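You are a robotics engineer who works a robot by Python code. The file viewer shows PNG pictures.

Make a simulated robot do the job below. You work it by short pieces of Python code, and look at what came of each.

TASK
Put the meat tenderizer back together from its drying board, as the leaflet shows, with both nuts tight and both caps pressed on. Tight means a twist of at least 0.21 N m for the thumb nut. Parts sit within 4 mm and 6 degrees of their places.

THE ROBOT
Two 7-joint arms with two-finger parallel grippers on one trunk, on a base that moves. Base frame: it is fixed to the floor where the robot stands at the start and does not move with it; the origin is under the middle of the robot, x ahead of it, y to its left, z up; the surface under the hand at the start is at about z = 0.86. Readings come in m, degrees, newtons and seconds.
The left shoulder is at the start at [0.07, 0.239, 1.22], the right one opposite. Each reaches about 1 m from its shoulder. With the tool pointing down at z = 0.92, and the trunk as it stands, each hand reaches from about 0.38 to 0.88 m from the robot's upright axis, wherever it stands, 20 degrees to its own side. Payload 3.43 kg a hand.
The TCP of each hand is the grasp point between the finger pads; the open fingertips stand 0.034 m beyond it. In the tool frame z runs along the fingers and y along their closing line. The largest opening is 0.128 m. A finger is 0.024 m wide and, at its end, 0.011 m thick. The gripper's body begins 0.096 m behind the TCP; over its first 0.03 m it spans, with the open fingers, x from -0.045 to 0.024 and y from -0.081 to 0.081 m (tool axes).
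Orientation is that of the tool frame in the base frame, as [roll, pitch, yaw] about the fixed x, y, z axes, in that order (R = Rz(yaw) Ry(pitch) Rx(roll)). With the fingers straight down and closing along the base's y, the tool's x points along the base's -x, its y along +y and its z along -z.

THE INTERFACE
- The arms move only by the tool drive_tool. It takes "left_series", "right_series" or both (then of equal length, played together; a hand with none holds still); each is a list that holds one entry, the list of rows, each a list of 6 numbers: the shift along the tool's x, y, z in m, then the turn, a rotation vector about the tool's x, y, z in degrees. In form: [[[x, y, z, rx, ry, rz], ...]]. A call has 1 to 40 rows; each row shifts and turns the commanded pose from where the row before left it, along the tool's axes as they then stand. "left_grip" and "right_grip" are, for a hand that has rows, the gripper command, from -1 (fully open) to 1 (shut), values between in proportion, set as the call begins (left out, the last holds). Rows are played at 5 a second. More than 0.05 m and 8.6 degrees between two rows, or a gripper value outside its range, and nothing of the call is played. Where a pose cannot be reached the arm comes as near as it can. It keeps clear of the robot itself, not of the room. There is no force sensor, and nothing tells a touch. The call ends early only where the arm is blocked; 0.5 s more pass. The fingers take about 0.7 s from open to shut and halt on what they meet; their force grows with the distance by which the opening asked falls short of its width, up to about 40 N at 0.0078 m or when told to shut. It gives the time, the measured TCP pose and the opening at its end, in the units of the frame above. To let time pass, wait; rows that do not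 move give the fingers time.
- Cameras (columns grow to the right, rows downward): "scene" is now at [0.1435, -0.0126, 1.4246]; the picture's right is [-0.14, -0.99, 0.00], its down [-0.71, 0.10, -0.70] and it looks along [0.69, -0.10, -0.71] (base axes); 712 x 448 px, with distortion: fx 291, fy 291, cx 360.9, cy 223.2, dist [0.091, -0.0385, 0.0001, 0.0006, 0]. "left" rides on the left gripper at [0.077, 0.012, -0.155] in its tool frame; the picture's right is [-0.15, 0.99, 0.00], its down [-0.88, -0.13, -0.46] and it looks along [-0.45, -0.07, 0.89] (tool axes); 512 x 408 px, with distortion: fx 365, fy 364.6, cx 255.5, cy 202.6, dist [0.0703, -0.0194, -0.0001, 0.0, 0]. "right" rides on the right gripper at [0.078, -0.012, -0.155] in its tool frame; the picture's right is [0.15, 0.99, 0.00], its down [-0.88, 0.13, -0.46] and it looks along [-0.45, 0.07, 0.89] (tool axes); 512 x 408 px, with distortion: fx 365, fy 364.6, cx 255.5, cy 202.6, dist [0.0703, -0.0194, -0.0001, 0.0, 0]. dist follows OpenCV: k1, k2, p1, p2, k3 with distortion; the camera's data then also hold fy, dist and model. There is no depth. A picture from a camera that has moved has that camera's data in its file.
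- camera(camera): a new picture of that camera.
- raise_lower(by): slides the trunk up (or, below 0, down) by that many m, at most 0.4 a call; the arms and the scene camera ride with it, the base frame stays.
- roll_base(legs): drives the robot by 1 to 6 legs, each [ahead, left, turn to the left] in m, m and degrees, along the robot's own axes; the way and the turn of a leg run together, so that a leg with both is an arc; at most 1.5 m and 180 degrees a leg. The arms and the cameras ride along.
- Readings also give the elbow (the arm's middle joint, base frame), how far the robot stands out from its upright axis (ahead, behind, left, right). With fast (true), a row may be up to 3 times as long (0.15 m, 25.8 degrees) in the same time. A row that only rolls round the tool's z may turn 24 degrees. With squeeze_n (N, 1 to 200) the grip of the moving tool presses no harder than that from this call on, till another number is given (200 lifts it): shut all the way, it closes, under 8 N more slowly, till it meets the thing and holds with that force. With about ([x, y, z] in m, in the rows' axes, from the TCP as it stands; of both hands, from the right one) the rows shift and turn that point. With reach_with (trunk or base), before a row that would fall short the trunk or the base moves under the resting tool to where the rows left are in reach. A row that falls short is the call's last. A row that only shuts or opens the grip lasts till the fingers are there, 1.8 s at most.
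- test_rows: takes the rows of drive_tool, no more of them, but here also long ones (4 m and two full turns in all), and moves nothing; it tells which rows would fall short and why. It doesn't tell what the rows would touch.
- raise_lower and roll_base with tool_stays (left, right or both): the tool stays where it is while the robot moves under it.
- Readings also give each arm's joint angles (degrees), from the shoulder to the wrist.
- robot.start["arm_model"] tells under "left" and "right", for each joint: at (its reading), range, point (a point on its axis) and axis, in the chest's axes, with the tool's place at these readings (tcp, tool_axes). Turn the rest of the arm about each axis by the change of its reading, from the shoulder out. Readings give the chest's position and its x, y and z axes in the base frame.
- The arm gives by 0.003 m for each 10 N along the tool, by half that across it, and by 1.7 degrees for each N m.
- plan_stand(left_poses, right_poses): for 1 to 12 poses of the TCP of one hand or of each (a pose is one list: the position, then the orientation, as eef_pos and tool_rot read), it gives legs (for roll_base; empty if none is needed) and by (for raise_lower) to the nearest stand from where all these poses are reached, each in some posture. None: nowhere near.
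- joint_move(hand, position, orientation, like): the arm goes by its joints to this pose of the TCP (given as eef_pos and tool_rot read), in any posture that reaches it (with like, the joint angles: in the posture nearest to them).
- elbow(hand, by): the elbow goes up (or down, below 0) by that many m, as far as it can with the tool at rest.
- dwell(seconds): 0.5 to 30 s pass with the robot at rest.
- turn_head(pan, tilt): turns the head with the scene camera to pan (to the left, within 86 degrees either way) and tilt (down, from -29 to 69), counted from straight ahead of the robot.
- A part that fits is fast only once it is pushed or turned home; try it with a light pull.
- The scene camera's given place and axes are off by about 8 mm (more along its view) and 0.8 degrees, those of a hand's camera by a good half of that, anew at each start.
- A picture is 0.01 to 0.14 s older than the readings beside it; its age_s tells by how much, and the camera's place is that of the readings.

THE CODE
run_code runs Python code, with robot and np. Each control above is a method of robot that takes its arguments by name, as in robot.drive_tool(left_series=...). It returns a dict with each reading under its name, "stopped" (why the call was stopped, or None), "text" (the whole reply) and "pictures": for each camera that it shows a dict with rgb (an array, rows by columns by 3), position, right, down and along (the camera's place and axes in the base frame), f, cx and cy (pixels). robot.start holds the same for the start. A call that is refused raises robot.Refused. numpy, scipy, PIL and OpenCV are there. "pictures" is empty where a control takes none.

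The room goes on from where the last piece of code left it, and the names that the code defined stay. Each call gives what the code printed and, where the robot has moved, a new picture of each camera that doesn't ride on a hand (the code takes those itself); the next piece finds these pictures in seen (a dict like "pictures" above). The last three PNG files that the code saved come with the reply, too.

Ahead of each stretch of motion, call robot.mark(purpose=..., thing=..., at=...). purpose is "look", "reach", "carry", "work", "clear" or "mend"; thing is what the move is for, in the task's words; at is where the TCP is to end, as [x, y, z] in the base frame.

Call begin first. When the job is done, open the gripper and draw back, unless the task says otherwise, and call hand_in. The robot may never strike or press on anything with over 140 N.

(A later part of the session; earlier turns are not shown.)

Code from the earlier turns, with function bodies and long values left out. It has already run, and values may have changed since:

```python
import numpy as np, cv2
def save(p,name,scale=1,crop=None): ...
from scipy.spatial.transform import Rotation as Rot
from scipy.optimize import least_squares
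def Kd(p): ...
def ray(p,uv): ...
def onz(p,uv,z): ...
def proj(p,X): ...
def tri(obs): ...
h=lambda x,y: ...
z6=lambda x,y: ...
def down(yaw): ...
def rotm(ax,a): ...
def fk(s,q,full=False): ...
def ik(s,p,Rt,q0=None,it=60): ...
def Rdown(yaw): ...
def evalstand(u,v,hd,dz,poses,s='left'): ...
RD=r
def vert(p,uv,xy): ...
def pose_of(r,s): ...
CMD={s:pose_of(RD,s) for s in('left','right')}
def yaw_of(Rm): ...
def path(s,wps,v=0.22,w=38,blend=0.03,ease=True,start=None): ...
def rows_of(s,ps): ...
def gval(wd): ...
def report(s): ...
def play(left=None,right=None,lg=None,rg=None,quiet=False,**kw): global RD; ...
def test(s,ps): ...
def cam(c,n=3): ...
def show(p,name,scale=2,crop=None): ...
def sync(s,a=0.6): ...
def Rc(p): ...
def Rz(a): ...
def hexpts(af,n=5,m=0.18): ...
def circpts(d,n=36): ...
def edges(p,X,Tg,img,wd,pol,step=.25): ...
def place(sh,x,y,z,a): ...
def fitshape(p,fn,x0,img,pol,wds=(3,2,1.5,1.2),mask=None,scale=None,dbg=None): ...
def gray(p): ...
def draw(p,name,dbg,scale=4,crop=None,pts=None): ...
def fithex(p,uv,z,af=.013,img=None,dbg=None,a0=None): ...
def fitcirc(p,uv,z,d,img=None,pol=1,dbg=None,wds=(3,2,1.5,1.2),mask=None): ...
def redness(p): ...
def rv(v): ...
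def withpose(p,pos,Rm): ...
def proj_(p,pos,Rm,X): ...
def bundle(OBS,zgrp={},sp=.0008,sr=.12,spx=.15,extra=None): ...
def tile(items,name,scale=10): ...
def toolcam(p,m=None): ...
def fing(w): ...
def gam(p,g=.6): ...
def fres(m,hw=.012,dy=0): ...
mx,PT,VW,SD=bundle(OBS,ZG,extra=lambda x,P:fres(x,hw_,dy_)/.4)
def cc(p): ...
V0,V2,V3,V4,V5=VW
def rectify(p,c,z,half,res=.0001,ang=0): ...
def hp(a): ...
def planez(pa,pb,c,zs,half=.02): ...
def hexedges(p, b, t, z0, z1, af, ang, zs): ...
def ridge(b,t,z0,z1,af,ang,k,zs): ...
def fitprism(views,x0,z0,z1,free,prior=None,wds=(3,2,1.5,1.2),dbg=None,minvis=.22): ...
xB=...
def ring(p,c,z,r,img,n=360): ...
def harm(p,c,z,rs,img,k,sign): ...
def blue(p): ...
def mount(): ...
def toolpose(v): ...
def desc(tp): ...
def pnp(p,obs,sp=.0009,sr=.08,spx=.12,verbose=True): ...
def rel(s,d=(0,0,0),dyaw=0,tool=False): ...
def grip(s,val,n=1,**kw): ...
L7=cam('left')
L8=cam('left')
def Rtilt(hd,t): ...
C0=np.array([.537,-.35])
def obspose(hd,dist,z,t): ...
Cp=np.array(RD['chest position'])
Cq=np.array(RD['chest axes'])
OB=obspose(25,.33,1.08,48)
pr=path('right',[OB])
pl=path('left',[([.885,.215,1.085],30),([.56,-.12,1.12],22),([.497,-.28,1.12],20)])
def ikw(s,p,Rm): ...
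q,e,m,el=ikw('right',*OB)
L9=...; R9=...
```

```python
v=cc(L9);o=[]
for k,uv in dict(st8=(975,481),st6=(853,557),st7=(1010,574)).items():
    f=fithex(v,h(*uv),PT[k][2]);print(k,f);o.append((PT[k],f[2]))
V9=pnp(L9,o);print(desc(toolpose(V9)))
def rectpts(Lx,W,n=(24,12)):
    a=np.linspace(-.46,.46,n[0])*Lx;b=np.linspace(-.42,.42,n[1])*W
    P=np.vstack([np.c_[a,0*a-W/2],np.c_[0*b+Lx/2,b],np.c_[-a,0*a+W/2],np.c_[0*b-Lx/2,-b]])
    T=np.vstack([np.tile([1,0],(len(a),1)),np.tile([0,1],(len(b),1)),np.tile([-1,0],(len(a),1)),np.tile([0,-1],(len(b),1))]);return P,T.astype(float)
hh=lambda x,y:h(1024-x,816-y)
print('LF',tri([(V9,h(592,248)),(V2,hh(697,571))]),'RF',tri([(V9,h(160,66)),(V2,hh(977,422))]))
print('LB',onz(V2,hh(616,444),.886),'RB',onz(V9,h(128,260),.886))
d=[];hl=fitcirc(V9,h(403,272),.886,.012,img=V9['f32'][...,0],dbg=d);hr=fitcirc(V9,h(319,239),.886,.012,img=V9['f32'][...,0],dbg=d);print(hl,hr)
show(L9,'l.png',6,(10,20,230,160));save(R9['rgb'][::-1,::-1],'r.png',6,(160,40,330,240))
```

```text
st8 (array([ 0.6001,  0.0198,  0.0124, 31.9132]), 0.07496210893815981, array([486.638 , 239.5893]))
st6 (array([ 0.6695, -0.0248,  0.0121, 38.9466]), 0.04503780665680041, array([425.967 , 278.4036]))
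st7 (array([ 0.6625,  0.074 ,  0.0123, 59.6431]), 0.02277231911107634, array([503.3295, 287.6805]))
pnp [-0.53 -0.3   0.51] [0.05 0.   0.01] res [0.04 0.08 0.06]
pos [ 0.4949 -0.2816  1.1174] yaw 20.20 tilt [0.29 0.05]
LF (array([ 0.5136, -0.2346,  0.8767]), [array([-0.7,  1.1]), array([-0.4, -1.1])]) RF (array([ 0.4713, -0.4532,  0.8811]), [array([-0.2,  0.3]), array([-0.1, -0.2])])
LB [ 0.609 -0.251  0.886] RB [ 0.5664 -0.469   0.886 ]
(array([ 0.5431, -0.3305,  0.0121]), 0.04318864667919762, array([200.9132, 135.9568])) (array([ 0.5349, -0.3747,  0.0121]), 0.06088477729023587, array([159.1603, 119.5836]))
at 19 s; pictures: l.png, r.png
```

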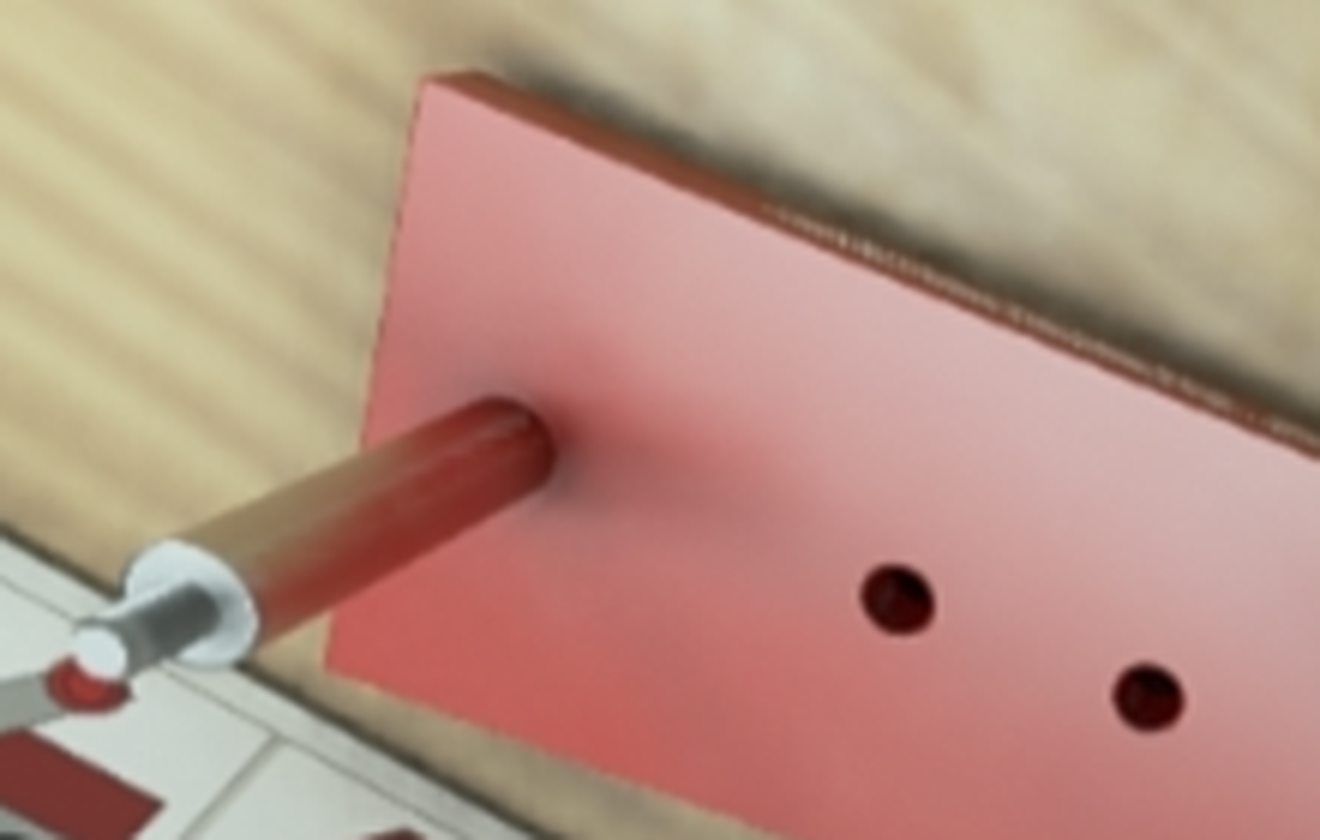

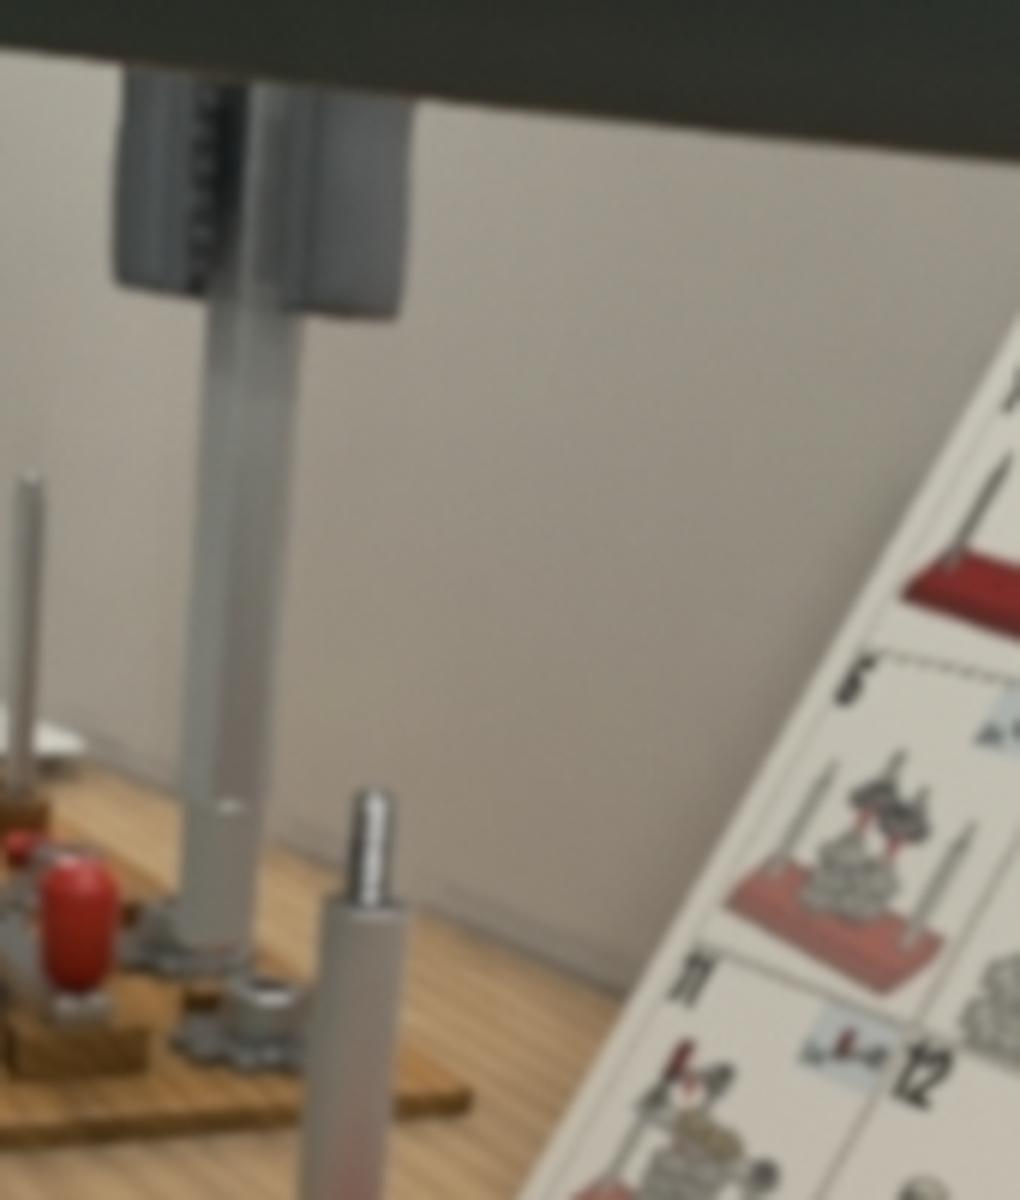

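```python
# base model: x,y,ang,z,L,W,post half spacing,shoulder z,tip z,hole half spacing
BM=np.array([.5395,-.3526,-100.5,.884,.22,.10,.088,.987,1.007,.0225])
def b2w(lx,ly=0,B=None):
    B=BM if B is None else B;return B[:2]+Rz(B[2])[:2,:2]@[lx,ly]
def basecont(B,names):
    out=[]
    for n in names:
        if n=='rect': out.append(place(rectpts(B[4],B[5],(40,18)),B[0],B[1],B[3],B[2]))
        elif n in('hL','hR'): out.append(place(circpts(.0121,20),*b2w(B[9]*(-1 if n=='hL' else 1),0,B),B[3],0))
        elif n in('sL','sR'): out.append(place(circpts(.0155,24),*b2w(B[6]*(-1 if n=='sL' else 1),0,B),B[7],0))
        elif n in('tL','tR'): out.append(place(circpts(.0058,14),*b2w(B[6]*(-1 if n=='tL' else 1),0,B),B[8],0))
    return np.vstack([o[0] for o in out]),np.vstack([o[1] for o in out])
def fingermask(p,w=None):
    w=p['rd']['left_gripper_width'] if w is None else w;t=toolcam(p);m=np.zeros(p['rgb'].shape[:2],np.uint8)
    for s in(-1,1):
        for z0,z1,th,hx in((.035,.0,.013,.0135),(.006,-.1,.024,.0145)):
            X=[[x,s*(w/2+y),z] for x in(-hx,hx) for y in(-.001,th) for z in(z0,z1)]
            cv2.fillConvexPoly(m,cv2.convexHull(proj(t,X).astype(np.int32)),1)
    cv2.fillPoly(m,[np.array([[0,372],[512,317],[512,408],[0,408]])],1)
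    return cv2.dilate(m,np.ones((5,5),np.uint8))>0
def inmask(m,u):
    u=np.round(u).astype(int);return m[u[:,1].clip(0,m.shape[0]-1),u[:,0].clip(0,m.shape[1]-1)]
def bodymask(p,bodies,m=None,grow=2):
    # bodies: (xy0,z0,xy1,z1,r)
    m=np.zeros(p['rgb'].shape[:2],np.uint8) if m is None else m.astype(np.uint8)
    for a,z0,b,z1,r in bodies:
        X=np.vstack([place(circpts(2*r,16),a[0],a[1],z0,0)[0],place(circpts(2*r,16),b[0],b[1],z1,0)[0]])
        if ((X-p['position'])@Rc(p))[:,2].min()<.02: continue
        u=proj(p,X)
        if abs(u).max()>3000: continue
        mm=np.zeros_like(m);cv2.fillConvexPoly(mm,cv2.convexHull(u.astype(np.int32)),1);m|=cv2.dilate(mm,np.ones((2*grow+1,)*2,np.uint8))
    return m>0
def posts(): return [(b2w(s*BM[6]),BM[3],b2w(s*BM[6]),BM[8],.0085) for s in(-1,1)]
V2['rd']={'left_gripper_width':.1282}
print('tipR?',[onz(V9,(10+101/6-.5,20+653/6-.5),z) for z in(1.0,1.005,1.01)],b2w(.088))
print('shR?',[onz(V9,(10+190/6-.5,20+603/6-.5),z) for z in(.98,.985,.99)])
print('tipL?',[onz(V2,hh(734,405),z) for z in(1.0,1.005,1.01)],b2w(-.088))
def fitbase(views,free,wds=(4,3,2,1.5,1.2),dbg=None):
    B=BM.copy()
    for wd in wds:
        E=[]
        for p,names in views:
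            fm=fingermask(p)
            for nm in names:
                X,Tg=basecont(B,[nm]);e,n,b,ok=edges(p,X,Tg,p['f32'],wd,0);ok&=~inmask(bodymask(p,posts(),fm) if nm=='rect' else fm,e)&(b>4);E.append((p,nm,e,n,ok))
        def f(y):
            BB=B.copy();BB[free]=y;return np.concatenate([(((proj(p,basecont(BB,[nm])[0])-e)*n).sum(1))[ok] for p,nm,e,n,ok in E])
        s=least_squares(f,B[free],loss='cauchy',f_scale=max(.25,wd/4),x_scale='jac');B[free]=s.x
    if dbg is not None:
        for p,nm,e,n,ok in E: dbg.setdefault(id(p),[]).append((proj(p,basecont(B,[nm])[0]),e[ok]))
    return B,np.median(abs(s.fun))
dd={};B,e=fitbase([(V2,['rect']),(V9,['rect','hL','hR'])],[0,1,2,3,4,5,9],dbg=dd);print(B,e);BM=B
print(b2w(.088),b2w(-.088))
tile([(V9,dd[id(V9)],(10,20,310,200))],'l.png',4);tile([(V2,dd[id(V2)],(10,100,230,290))],'r.png',5)
```

```text
tipR? [array([ 0.5261, -0.4427,  1.    ]), array([ 0.524 , -0.4399,  1.005 ]), array([ 0.522 , -0.4372,  1.01  ])] [ 0.5235 -0.4391]
shR? [array([ 0.5252, -0.4425,  0.98  ]), array([ 0.5233, -0.4399,  0.985 ]), array([ 0.5214, -0.4374,  0.99  ])]
tipL? [array([ 0.5582, -0.2673,  1.    ]), array([ 0.5572, -0.2644,  1.005 ]), array([ 0.5562, -0.2614,  1.01  ])] [ 0.5555 -0.2661]
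[   0.5397   -0.3529 -100.5959    0.8837    0.2212    0.1001    0.088     0.987     1.007     0.0226] 0.11836010896979907
[ 0.5235 -0.4394] [ 0.5559 -0.2664]
at 19 s; pictures: l.png, r.png
```

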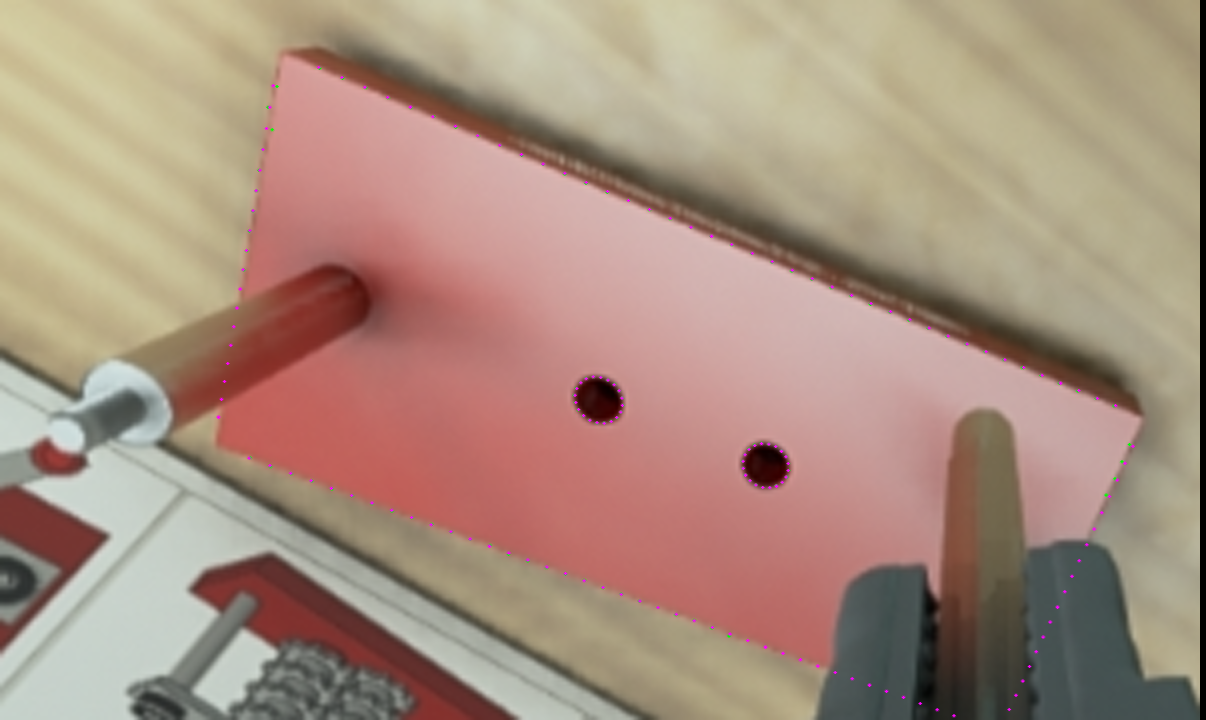

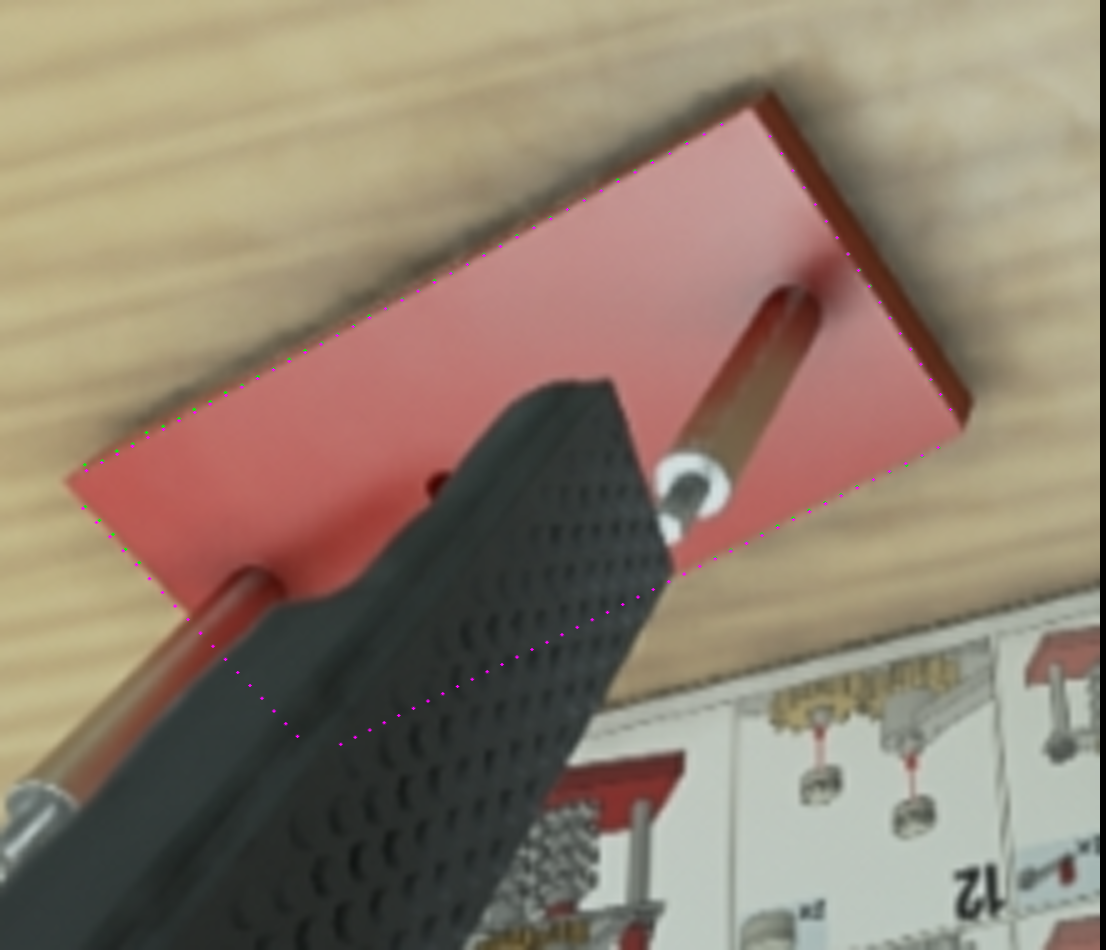

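```python
BM[7]=.9855;BM[8]=1.0055
def locate(p,names=('rect',),v0=None,bodies=(),sp=.0009,sr=.06,wds=(4,2.5,1.5,1.2),dbg=None,verbose=True,spx=.5,m0=None):
    left=p['cam']=='left';v=v0 or (cc(p) if left else p);Rm=Rc(v);pos=v['position'];piv=pos+Rm[:,2]*.17
    def ps(d): Q=rv(d[3:]);return piv+Q@(pos-piv)+d[:3],Q@Rm
    d=np.zeros(6);fm=fingermask(p) if left else m0
    for wd in wds:
        vv=withpose(p,*ps(d));mb=bodymask(vv,bodies,fm);mp=bodymask(vv,posts(),mb);E=[]
        for nm in names:
            X,Tg=basecont(BM,[nm]);e,n,b,ok=edges(vv,X,Tg,p['f32'],wd,0);ok&=~inmask(mp if nm in('rect','hL','hR') else mb,e)&(b>4);E.append((X[ok],e[ok],n[ok]))
        X,e,n=[np.vstack(a) for a in zip(*E)];c=max(.25,wd/4)
        def f(y):
            r=((proj_(p,*ps(y),X)-e)*n).sum(1);r=np.sign(r)*c*np.sqrt(np.log1p((r/c)**2)+1e-14)
            return np.r_[r/spx,y[:3]/sp,y[3:]/np.radians(sr)]
        s=least_squares(f,d,x_scale=1e-3);d=s.x
    vv=withpose(p,*ps(d));r=((proj(vv,X)-e)*n).sum(1)
    if verbose: print('locate',p['cam'],(d[:3]*1e3).round(2),np.degrees(d[3:]).round(2),'n',len(X),'med',np.median(abs(r)).round(2),'sd',(np.sqrt(np.diag(np.linalg.inv(s.jac.T@s.jac)))[:3]*1e3).round(2))
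    if dbg is not None: dbg.append((proj(vv,X),e))
    return vv
def pnp0(p,obs,sp=.005,sr=.6):
    Rm=Rc(p);pos=p['position'];X=np.array([o[0] for o in obs]);U=np.array([o[1] for o in obs])
    ps=lambda d:(pos+d[:3],rv(d[3:])@Rm)
    s=least_squares(lambda d:np.r_[d[:3]/sp,d[3:]/np.radians(sr),(proj_(p,*ps(d),X)-U).ravel()/.5],np.zeros(6),x_scale=1e-3);d=s.x
    print((d[:3]*1e3).round(1),np.degrees(d[3:]).round(2),(proj_(p,*ps(d),X)-U).round(1));return withpose(p,*ps(d))
W3=lambda lx,ly,z:np.r_[b2w(lx,ly),z]
WR=pnp0(R9,[(W3(-.0226,0,BM[3]),hh(513,603)),(W3(.0226,0,BM[3]),hh(585,644)),(W3(-.1106,-.05,BM[3]),hh(329,567)),(W3(-.1106,.05,BM[3]),hh(463,523)),(W3(.1106,.05,BM[3]),hh(810,697)),(W3(-.088,0,BM[8]),hh(445,345)),(W3(.088,0,BM[8]),hh(770,436)),(np.r_[.9282,.1748,1.0196],hh(330,239))])
RM=np.zeros((408,512),np.uint8)
for poly in ([(0,0),(1024,0),(1024,172),(0,60)],[(0,55),(110,65),(295,395),(270,478),(225,472),(0,235)],[(1024,160),(770,455),(772,552),(825,558),(1024,445)]):
    cv2.fillPoly(RM,[np.array([hh(*q) for q in poly]).astype(np.int32)],1)
d=[];WR=locate(R9,('rect','hL','hR'),v0=WR,sp=.002,sr=.2,dbg=d,m0=RM>0,wds=(2.5,2,1.5))
def circ_tool(p,c,z,dia,arc=None,n=40):
    a=np.linspace(*(arc or (0,2*np.pi)),n,endpoint=False);return np.c_[c[0]+dia/2*np.cos(a),c[1]+dia/2*np.sin(a),np.full(n,z)],np.c_[-np.sin(a),np.cos(a),0*a]
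t9=toolcam(L9);d2=[]
rb=fitshape(t9,lambda x:circ_tool(t9,x,.1245,.011,(-1.2,1.2),20),[.0015,0],t9['f32'],0,dbg=d2,scale=1e-3);print('bottom',rb)
rt=fitshape(t9,lambda x:circ_tool(t9,x,-.052,x[2]),[.0015,0,.0072],t9['f32'],0,dbg=d2,scale=1e-3,wds=(2,1.5));print('top',rt)
tp,tR=toolpose(V9);Xb=tp+tR@np.r_[rb[0],.1265];print(Xb)
d.append((proj(WR,[tp+tR@np.r_[rb[0],z] for z in(.1265,.1045,.034)]+[W3(s*.088,0,z) for s in(-1,1) for z in BM[[7,8]]]),None))
a=draw(WR,None,d,3,(90,0,370,340));save(a[::-1,::-1],'r.png');tile([(t9,d2,(230,105,280,155)),(t9,d2,(235,255,285,305))],'l.png',12)
```

```text
[ 7.9  6.  -6.9] [-0.37 -0.03  0.  ] [[-0.1 -0.6]
 [ 0.1 -0.1]
 [ 0.4  0.2]
 [ 0.9  0.8]
 [-0.6  1.1]
 [-0.3 -0.3]
 [ 0.  -0.7]
 [-0.5 -0.4]]
locate right [0.25 0.09 0.  ] [0.17 0.04 0.05] n 144 med 0.14 sd [0.41 0.41 0.55]
bottom (array([ 0.0018, -0.0002]), 0.068283625236551, np.float64(1.0))
top (array([0.0005, 0.    , 0.0071]), 0.2500248482163934, np.float64(0.725))
[ 0.4939 -0.2823  0.9909]
at 19 s; pictures: r.png, l.png
```

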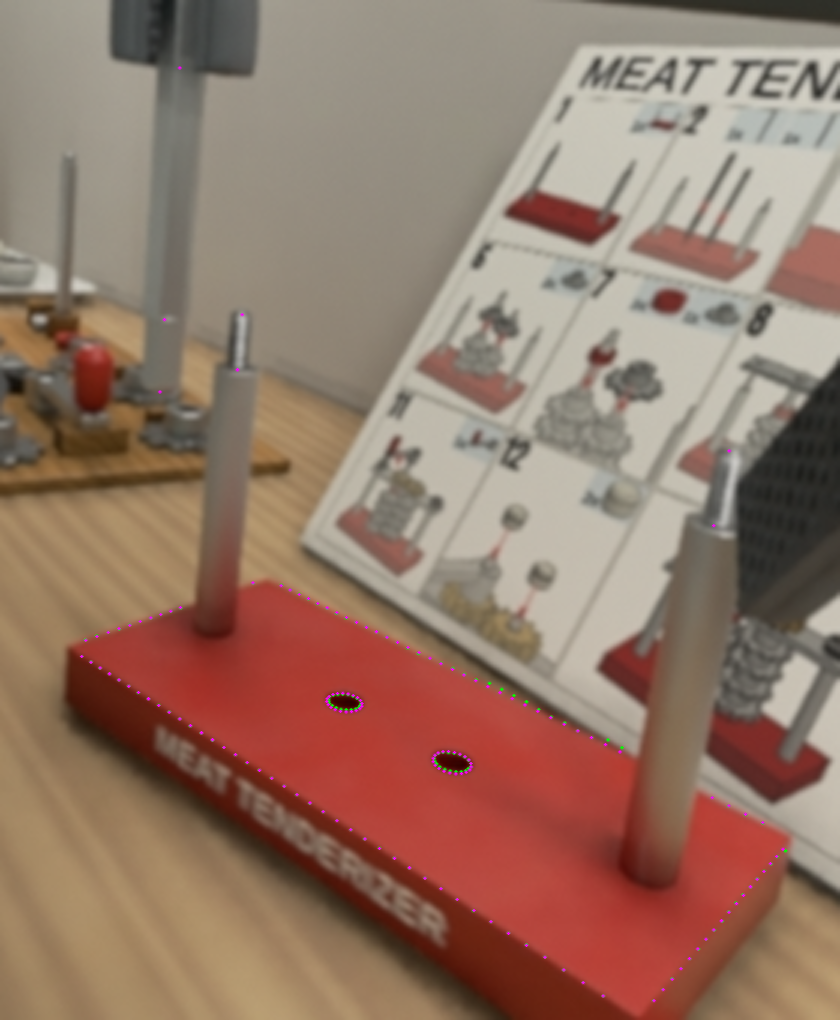

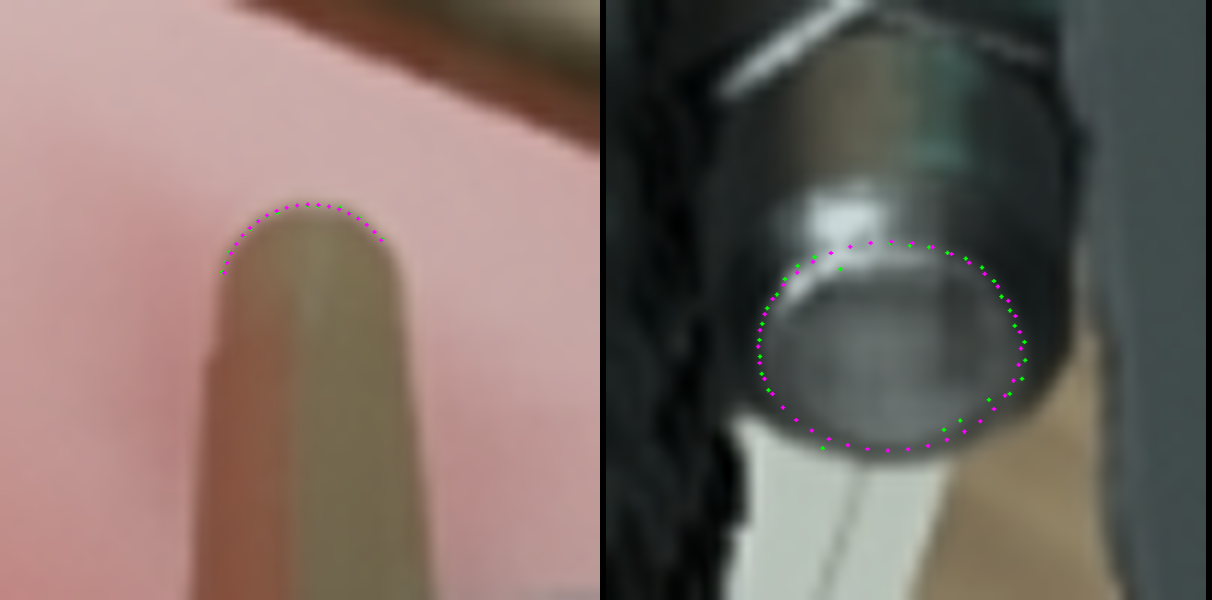

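```python
def toolfor(target,yaw,c_t,a_t=(0,0,1)):
    a=np.array(a_t,float);a/=np.linalg.norm(a);w=np.cross(a,[0,0,1.]);Rm=Rdown(yaw)@rv(w)
    return np.array(target)-Rm@np.array(c_t),Rm
PHI=BM[2];HL=b2w(-BM[9]);HR=b2w(BM[9])
cS=np.array([.0018,-.0002,.1265]);aS=cS-np.array([.0005,0,-.052])
CMD['left']=toolpose(V9)
yL=(PHI+30)%60;print(yL,HL,HR)
g=toolfor(np.r_[HL,BM[3]+.006],yL,cS,aS)
robot.mark(purpose='carry',thing='long shaft',at=list(map(float,g[0]-[0,0,.028])))
play(left=path('left',[(g[0]+[-.004,0,.03],g[1]),g],v=[.15,.06]))
def look(bodies=(),names=('rect',),rn=('rect',)):
    global WR,PL,PR
    PL=cam('left');PR=cam('right');d=[]
    v=locate(PL,names,bodies=bodies,dbg=d);v['dbg']=d
    w0=withpose(PR,WR['position'],Rc(WR));d=[]
    w=locate(PR,rn,v0=w0,bodies=bodies,sp=.0007,sr=.1,dbg=d,m0=RM>0,wds=(2.5,2,1.5));w['dbg']=d
    print(desc(toolpose(v)));return v,w
V,W=look([(HL,.885,HL,1.07,.009)],('rect','hR'),('rect','hL','hR'))
tp,tR=toolpose(V);Xb=tp+tR@cS;print('bottom-hole mm',(Xb-np.r_[HL,BM[3]])*1e3)
def rshow(w,name,c,half=(60,60),scale=7,extra=()):
    u=proj(w,c);a=draw(w,None,list(extra),scale,(u[0]-half[0],u[1]-half[1],u[0]+half[0],u[1]+half[1]))[::-1,::-1]
    if name: save(a,name)
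    return a
rshow(W,'r.png',Xb,(45,45),9,[(proj(W,[Xb,np.r_[HL,BM[3]]]),None)]);draw(V,'l.png',V['dbg']+[(proj(V,place(circpts(.0121,20),*HL,BM[3],0)[0]),None)],3,(90,0,420,330))
```

```text
49.40414994579075 [ 0.5438 -0.3307] [ 0.5355 -0.3751]
left t 20.6 pos [ 0.5472 -0.3281  1.0166] yaw 49.1 err mm [2.8 1.9 0.3] deg [ 0.35  0.28 -0.3 ] w 0.0116 q [98.5, 10.6, -96.4, 89.2, -81.6, 85.9, -22.8] chz 1.2164 stop None
locate left [-1.57 -1.12 -0.86] [ 0.01  0.02 -0.05] n 80 med 0.15 sd [0.15 0.19 0.29]
locate right [ 0.21  0.41 -0.31] [0.03 0.04 0.04] n 117 med 0.11 sd [0.32 0.27 0.36]
pos [ 0.5449 -0.3297  1.0152] yaw 49.17 tilt [0.06 0.73]
bottom-hole mm [0.1405 1.1499 4.9163]
at 21 s; pictures: scene, r.png, l.png
```

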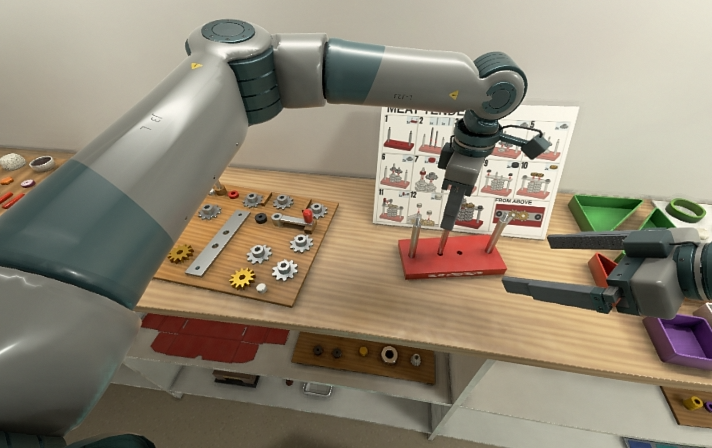

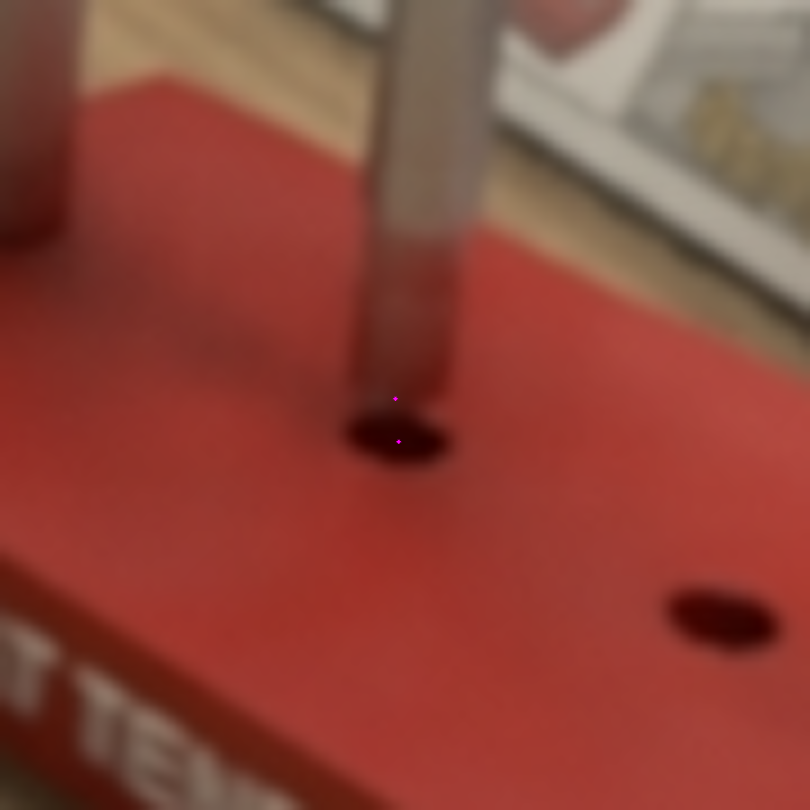

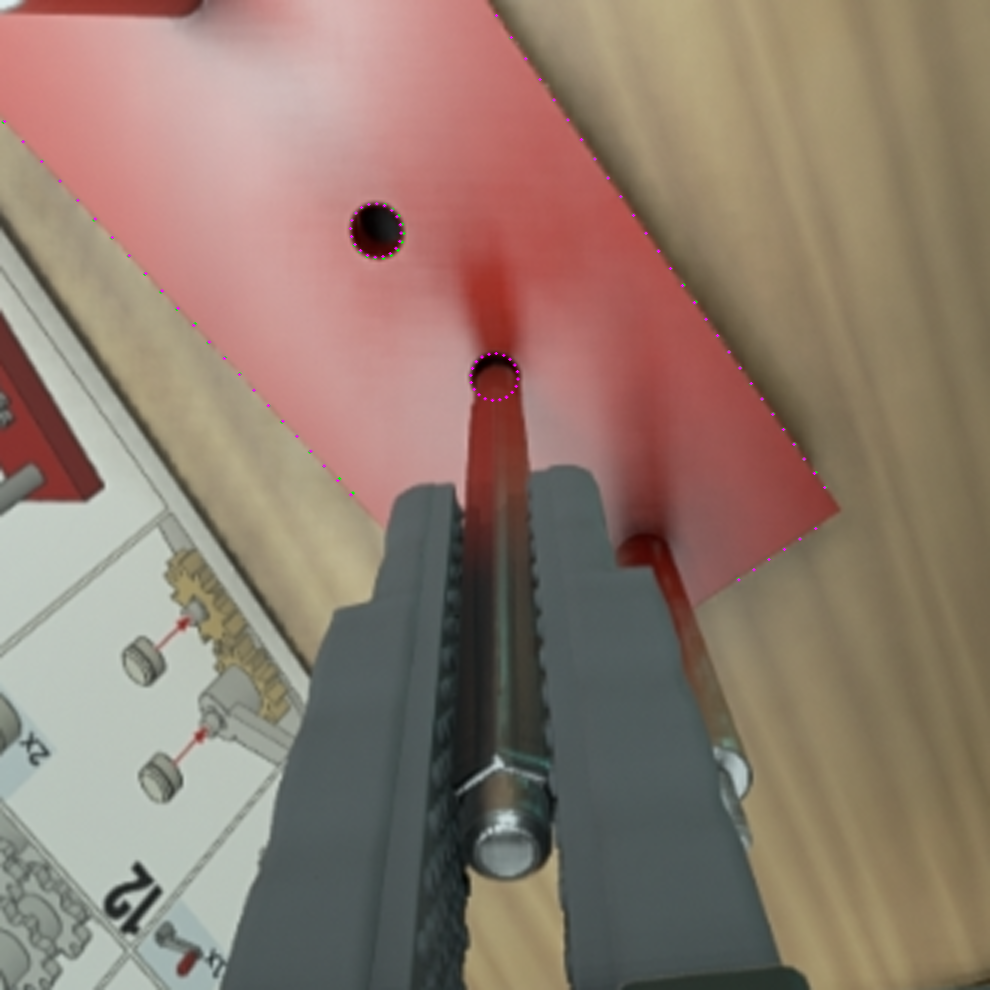

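```python
play(left=[rel('left',(0,-.0008,-.001)),rel('left',(0,-.0008,-.005)),rel('left',(0,-.0008,-.010))])
V,W=look([(HL,.885,HL,1.07,.009)],('rect','hR'),('rect','hR'))
tp,tR=toolpose(V);Xb=tp+tR@cS;print('bottom-hole mm',(Xb-np.r_[HL,BM[3]])*1e3)
rshow(W,'r.png',Xb,(45,45),9,[(proj(W,[Xb,np.r_[HL,BM[3]]]),None)]);draw(V,'l.png',[],4,(190,90,320,310))
```

```text
left t 21.8 pos [ 0.5455 -0.33    1.0046] yaw 49.1 err mm [ 1.1  0.8 -1.7] deg [ 0.34  0.42 -0.3 ] w 0.0116 q [97.6, 10.5, -96.8, 89.1, -82.4, 85.3, -22.9] chz 1.2164 stop None
locate left [-0.9  -1.58 -0.53] [0.   0.01 0.01] n 79 med 0.14 sd [0.14 0.18 0.27]
locate right [ 0.23  0.36 -0.31] [0.03 0.04 0.03] n 117 med 0.1 sd [0.32 0.26 0.36]
pos [ 0.5452 -0.3303  1.0047] yaw 49.07 tilt [-0.13  0.61]
bottom-hole mm [ 0.0163  0.2467 -5.5588]
at 22 s; pictures: scene, r.png, l.png
```

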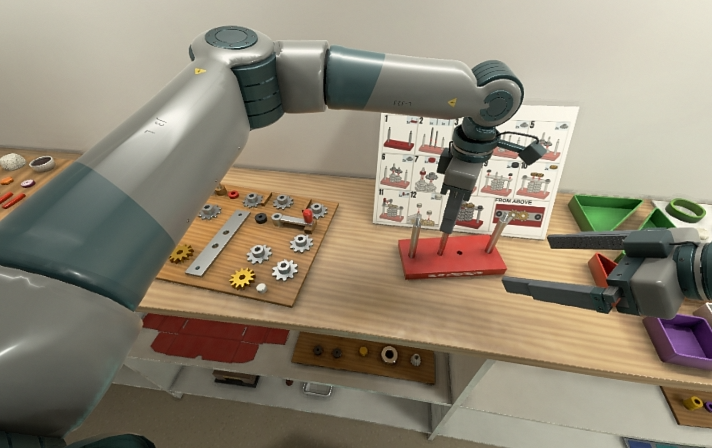

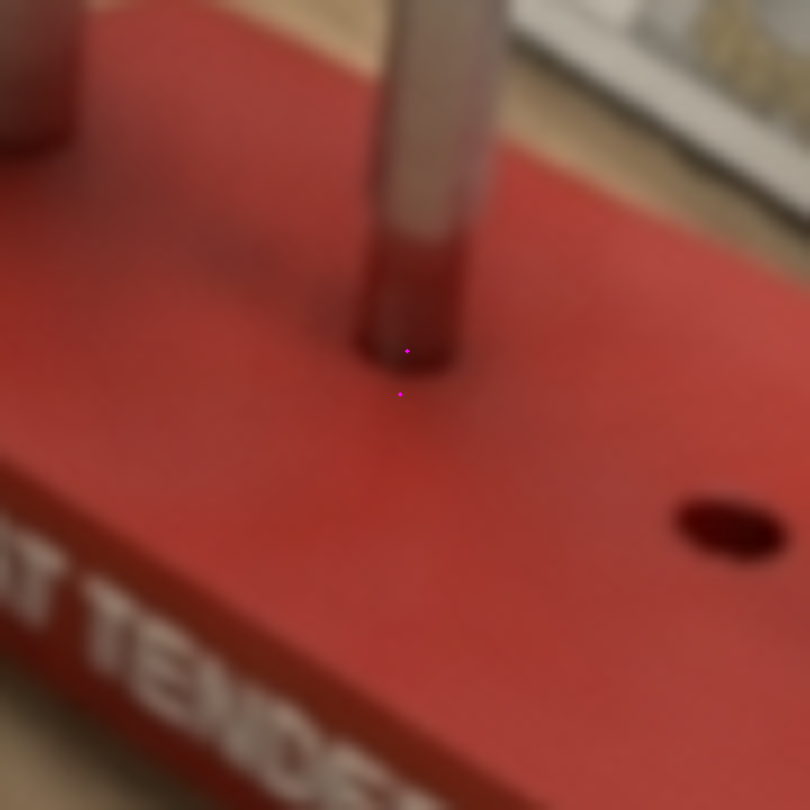

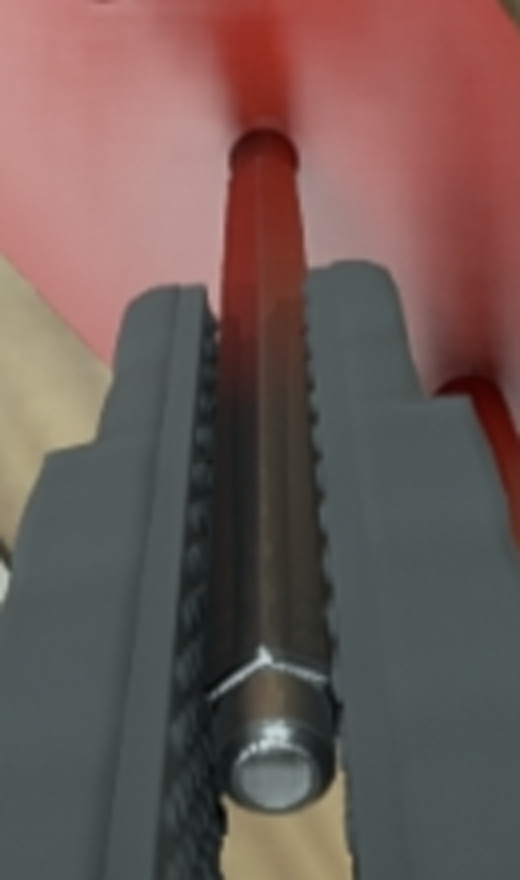

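```python
play(left=path('left',[rel('left',(0,0,-.0165))],v=.04))
V,W=look([(HL,.885,HL,1.07,.009)],('rect','hR'),('rect','hR'))
tp,tR=toolpose(V);Xb=tp+tR@cS;print('bottom-hole mm',(Xb-np.r_[HL,BM[3]])*1e3)
rshow(W,'r.png',np.r_[HL,.9],(45,45),9,[(proj(W,[np.r_[HL,BM[3]]]),None)]);draw(V,'l.png',[],4,(190,90,320,310))
```

```text
left t 23.3 pos [ 0.5459 -0.3287  0.988 ] yaw 49.1 err mm [ 1.5  2.1 -1.8] deg [ 0.49  0.29 -0.3 ] w 0.0116 q [96.3, 10.4, -97.5, 89.1, -83.5, 84.3, -22.8] chz 1.2164 stop None
locate left [-0.88 -0.69 -0.32] [-0.    0.01  0.02] n 78 med 0.15 sd [0.13 0.17 0.24]
locate right [ 0.13  0.41 -0.31] [0.03 0.03 0.04] n 117 med 0.1 sd [0.32 0.26 0.36]
pos [ 0.5451 -0.3306  0.9887] yaw 49.08 tilt [-0.13  0.75]
bottom-hole mm [ -0.0617   0.2495 -21.5091]
at 23 s; pictures: scene, r.png, l.png
```

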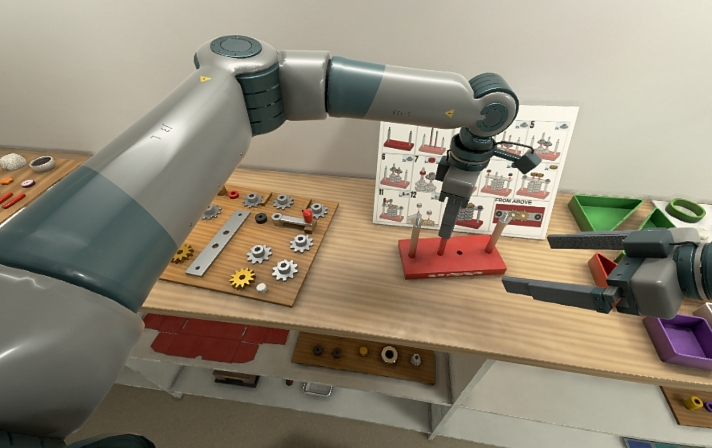

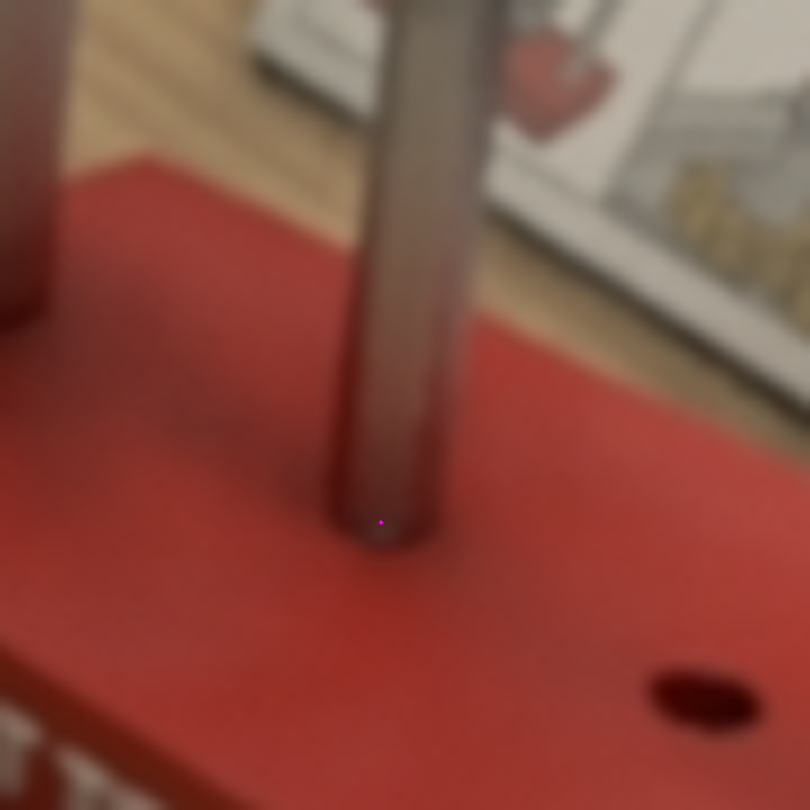

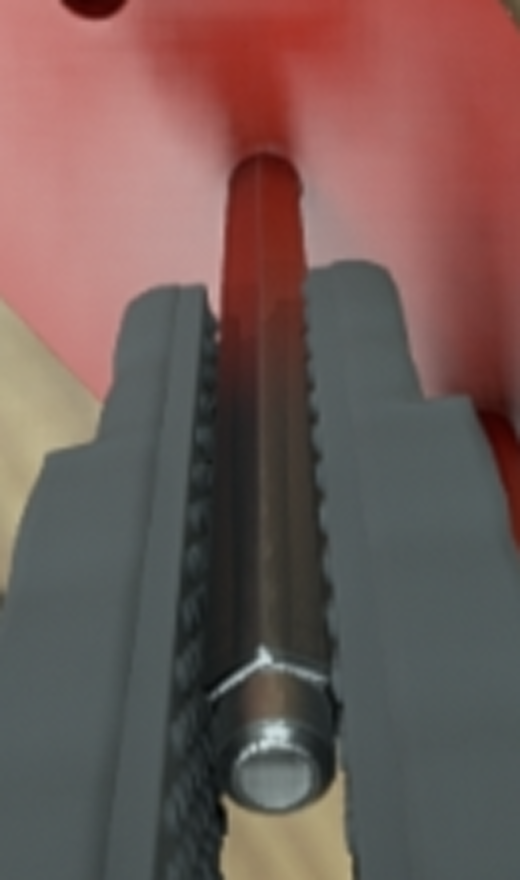

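```python
robot.mark(purpose='clear',thing='long shaft',at=[0.545,-0.33,1.095])
CMD['left']=toolpose(V)
grip('left',gval(.036),2)
Pa=cam('left');Ra=cam('right')
robot.mark(purpose='reach',thing='short shaft',at=[0.9278,0.1746,0.975])
p0=CMD['left'][0]
play(left=path('left',[([p0[0],p0[1],1.10],49),([.9278,.1746,1.09],33.3),([.9278,.1746,.975],33.3)],v=[.15,.23,.13]))
P=cam('left');Rb=cam('right');v=cc(P)
def board_obs(v,names,dbg=None):
    o=[];fm=fingermask(v)
    for k in names:
        u=proj(v,PT[k])
        if not(14<u[0]<498 and 14<u[1]<360): continue
        if inmask(fm,proj(v,place(circpts(.02,12),*PT[k],0)[0])).any(): continue
        if k[0]=='h': f=fitcirc(v,u,PT[k][2],.0098 if k in('h0','h3') else .0153,dbg=dbg)
        elif k[:3]=='cap': f=fitcirc(v,u,PT[k][2],.0188,img=blue(v),pol=-1,dbg=dbg)
        elif k[:3]=='nut': f=fitcirc(v,u,PT[k][2],.0085,dbg=dbg)
        else: f=fithex(v,u,PT[k][2],af=.0125,img=redness(v) if k[:2]=='sp' else None,dbg=dbg,a0=HEXA[k])
        if f and f[1]<.25 and np.linalg.norm(f[2]-u)<6: o.append((PT[k],f[2],k))
    return o
HEXA=dict(st1=33,st2=31.3,st3=56.6,st4=50.5,st5=33.3,st6=37.3,st7=59.1,st8=35.5,g1=12.7,g2=30.5,sp1=31,sp2=0,crank=31)
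ONB=set(HEXA)|{'h0','h1','h2','h3'}
o=board_obs(v,ONB);print([a[2] for a in o]);V=pnp(P,o);print(desc(toolpose(V)))
dd={};x,e=fitprism([(V,np.linspace(.90,1.0,25))],xB,.89,1.0195,range(6),prior=lambda x:np.r_[(x[:4]-xB[:4])/.001*.3],dbg=dd);print(x,e)
tp,tR=toolpose(V);print('shaft in tool',tR.T@(np.r_[x[:2],.89]-tp),tR.T@(np.r_[x[2:4],1.0195]-tp))
tile([(Pa,[],(190,90,320,310)),(V,dd[0],(150,20,370,310))],'l.png',4);save(Rb['rgb'][::-1,::-1],'r.png',2)
```

```text
left t 24.1 pos [ 0.548  -0.3299  0.9891] yaw 49.0 err mm [2.9 0.7 0.4] deg [-0.09 -0.44 -0.08] w 0.0356 q [96.4, 10.4, -97.7, 89.3, -83.9, 84.2, -22.5] chz 1.2164 stop None
left t 30.4 pos [0.926  0.1781 0.9737] yaw 33.4 err mm [-1.8  3.5 -1.3] deg [-0.14 -0.33  0.1 ] w 0.0356 q [92.4, 56.9, -96.1, 60.3, -86.9, 86.6, -113.1] chz 1.2205 stop None
['sp2', 'st2', 'sp1']
pnp [ 1.23  0.55 -0.51] [-0.05 -0.01  0.  ] res [0.07 0.09 0.08]
pos [0.9283 0.1776 0.973 ] yaw 33.37 tilt [ 0.3  -0.15]
[ 0.9313  0.1758  0.9268  0.1744  0.0118 33.0882] 0.1084022910707485
shaft in tool [-0.0013 -0.0028  0.083 ] [ 0.0029 -0.0021 -0.0465]
at 30 s; pictures: scene, l.png, r.png
```

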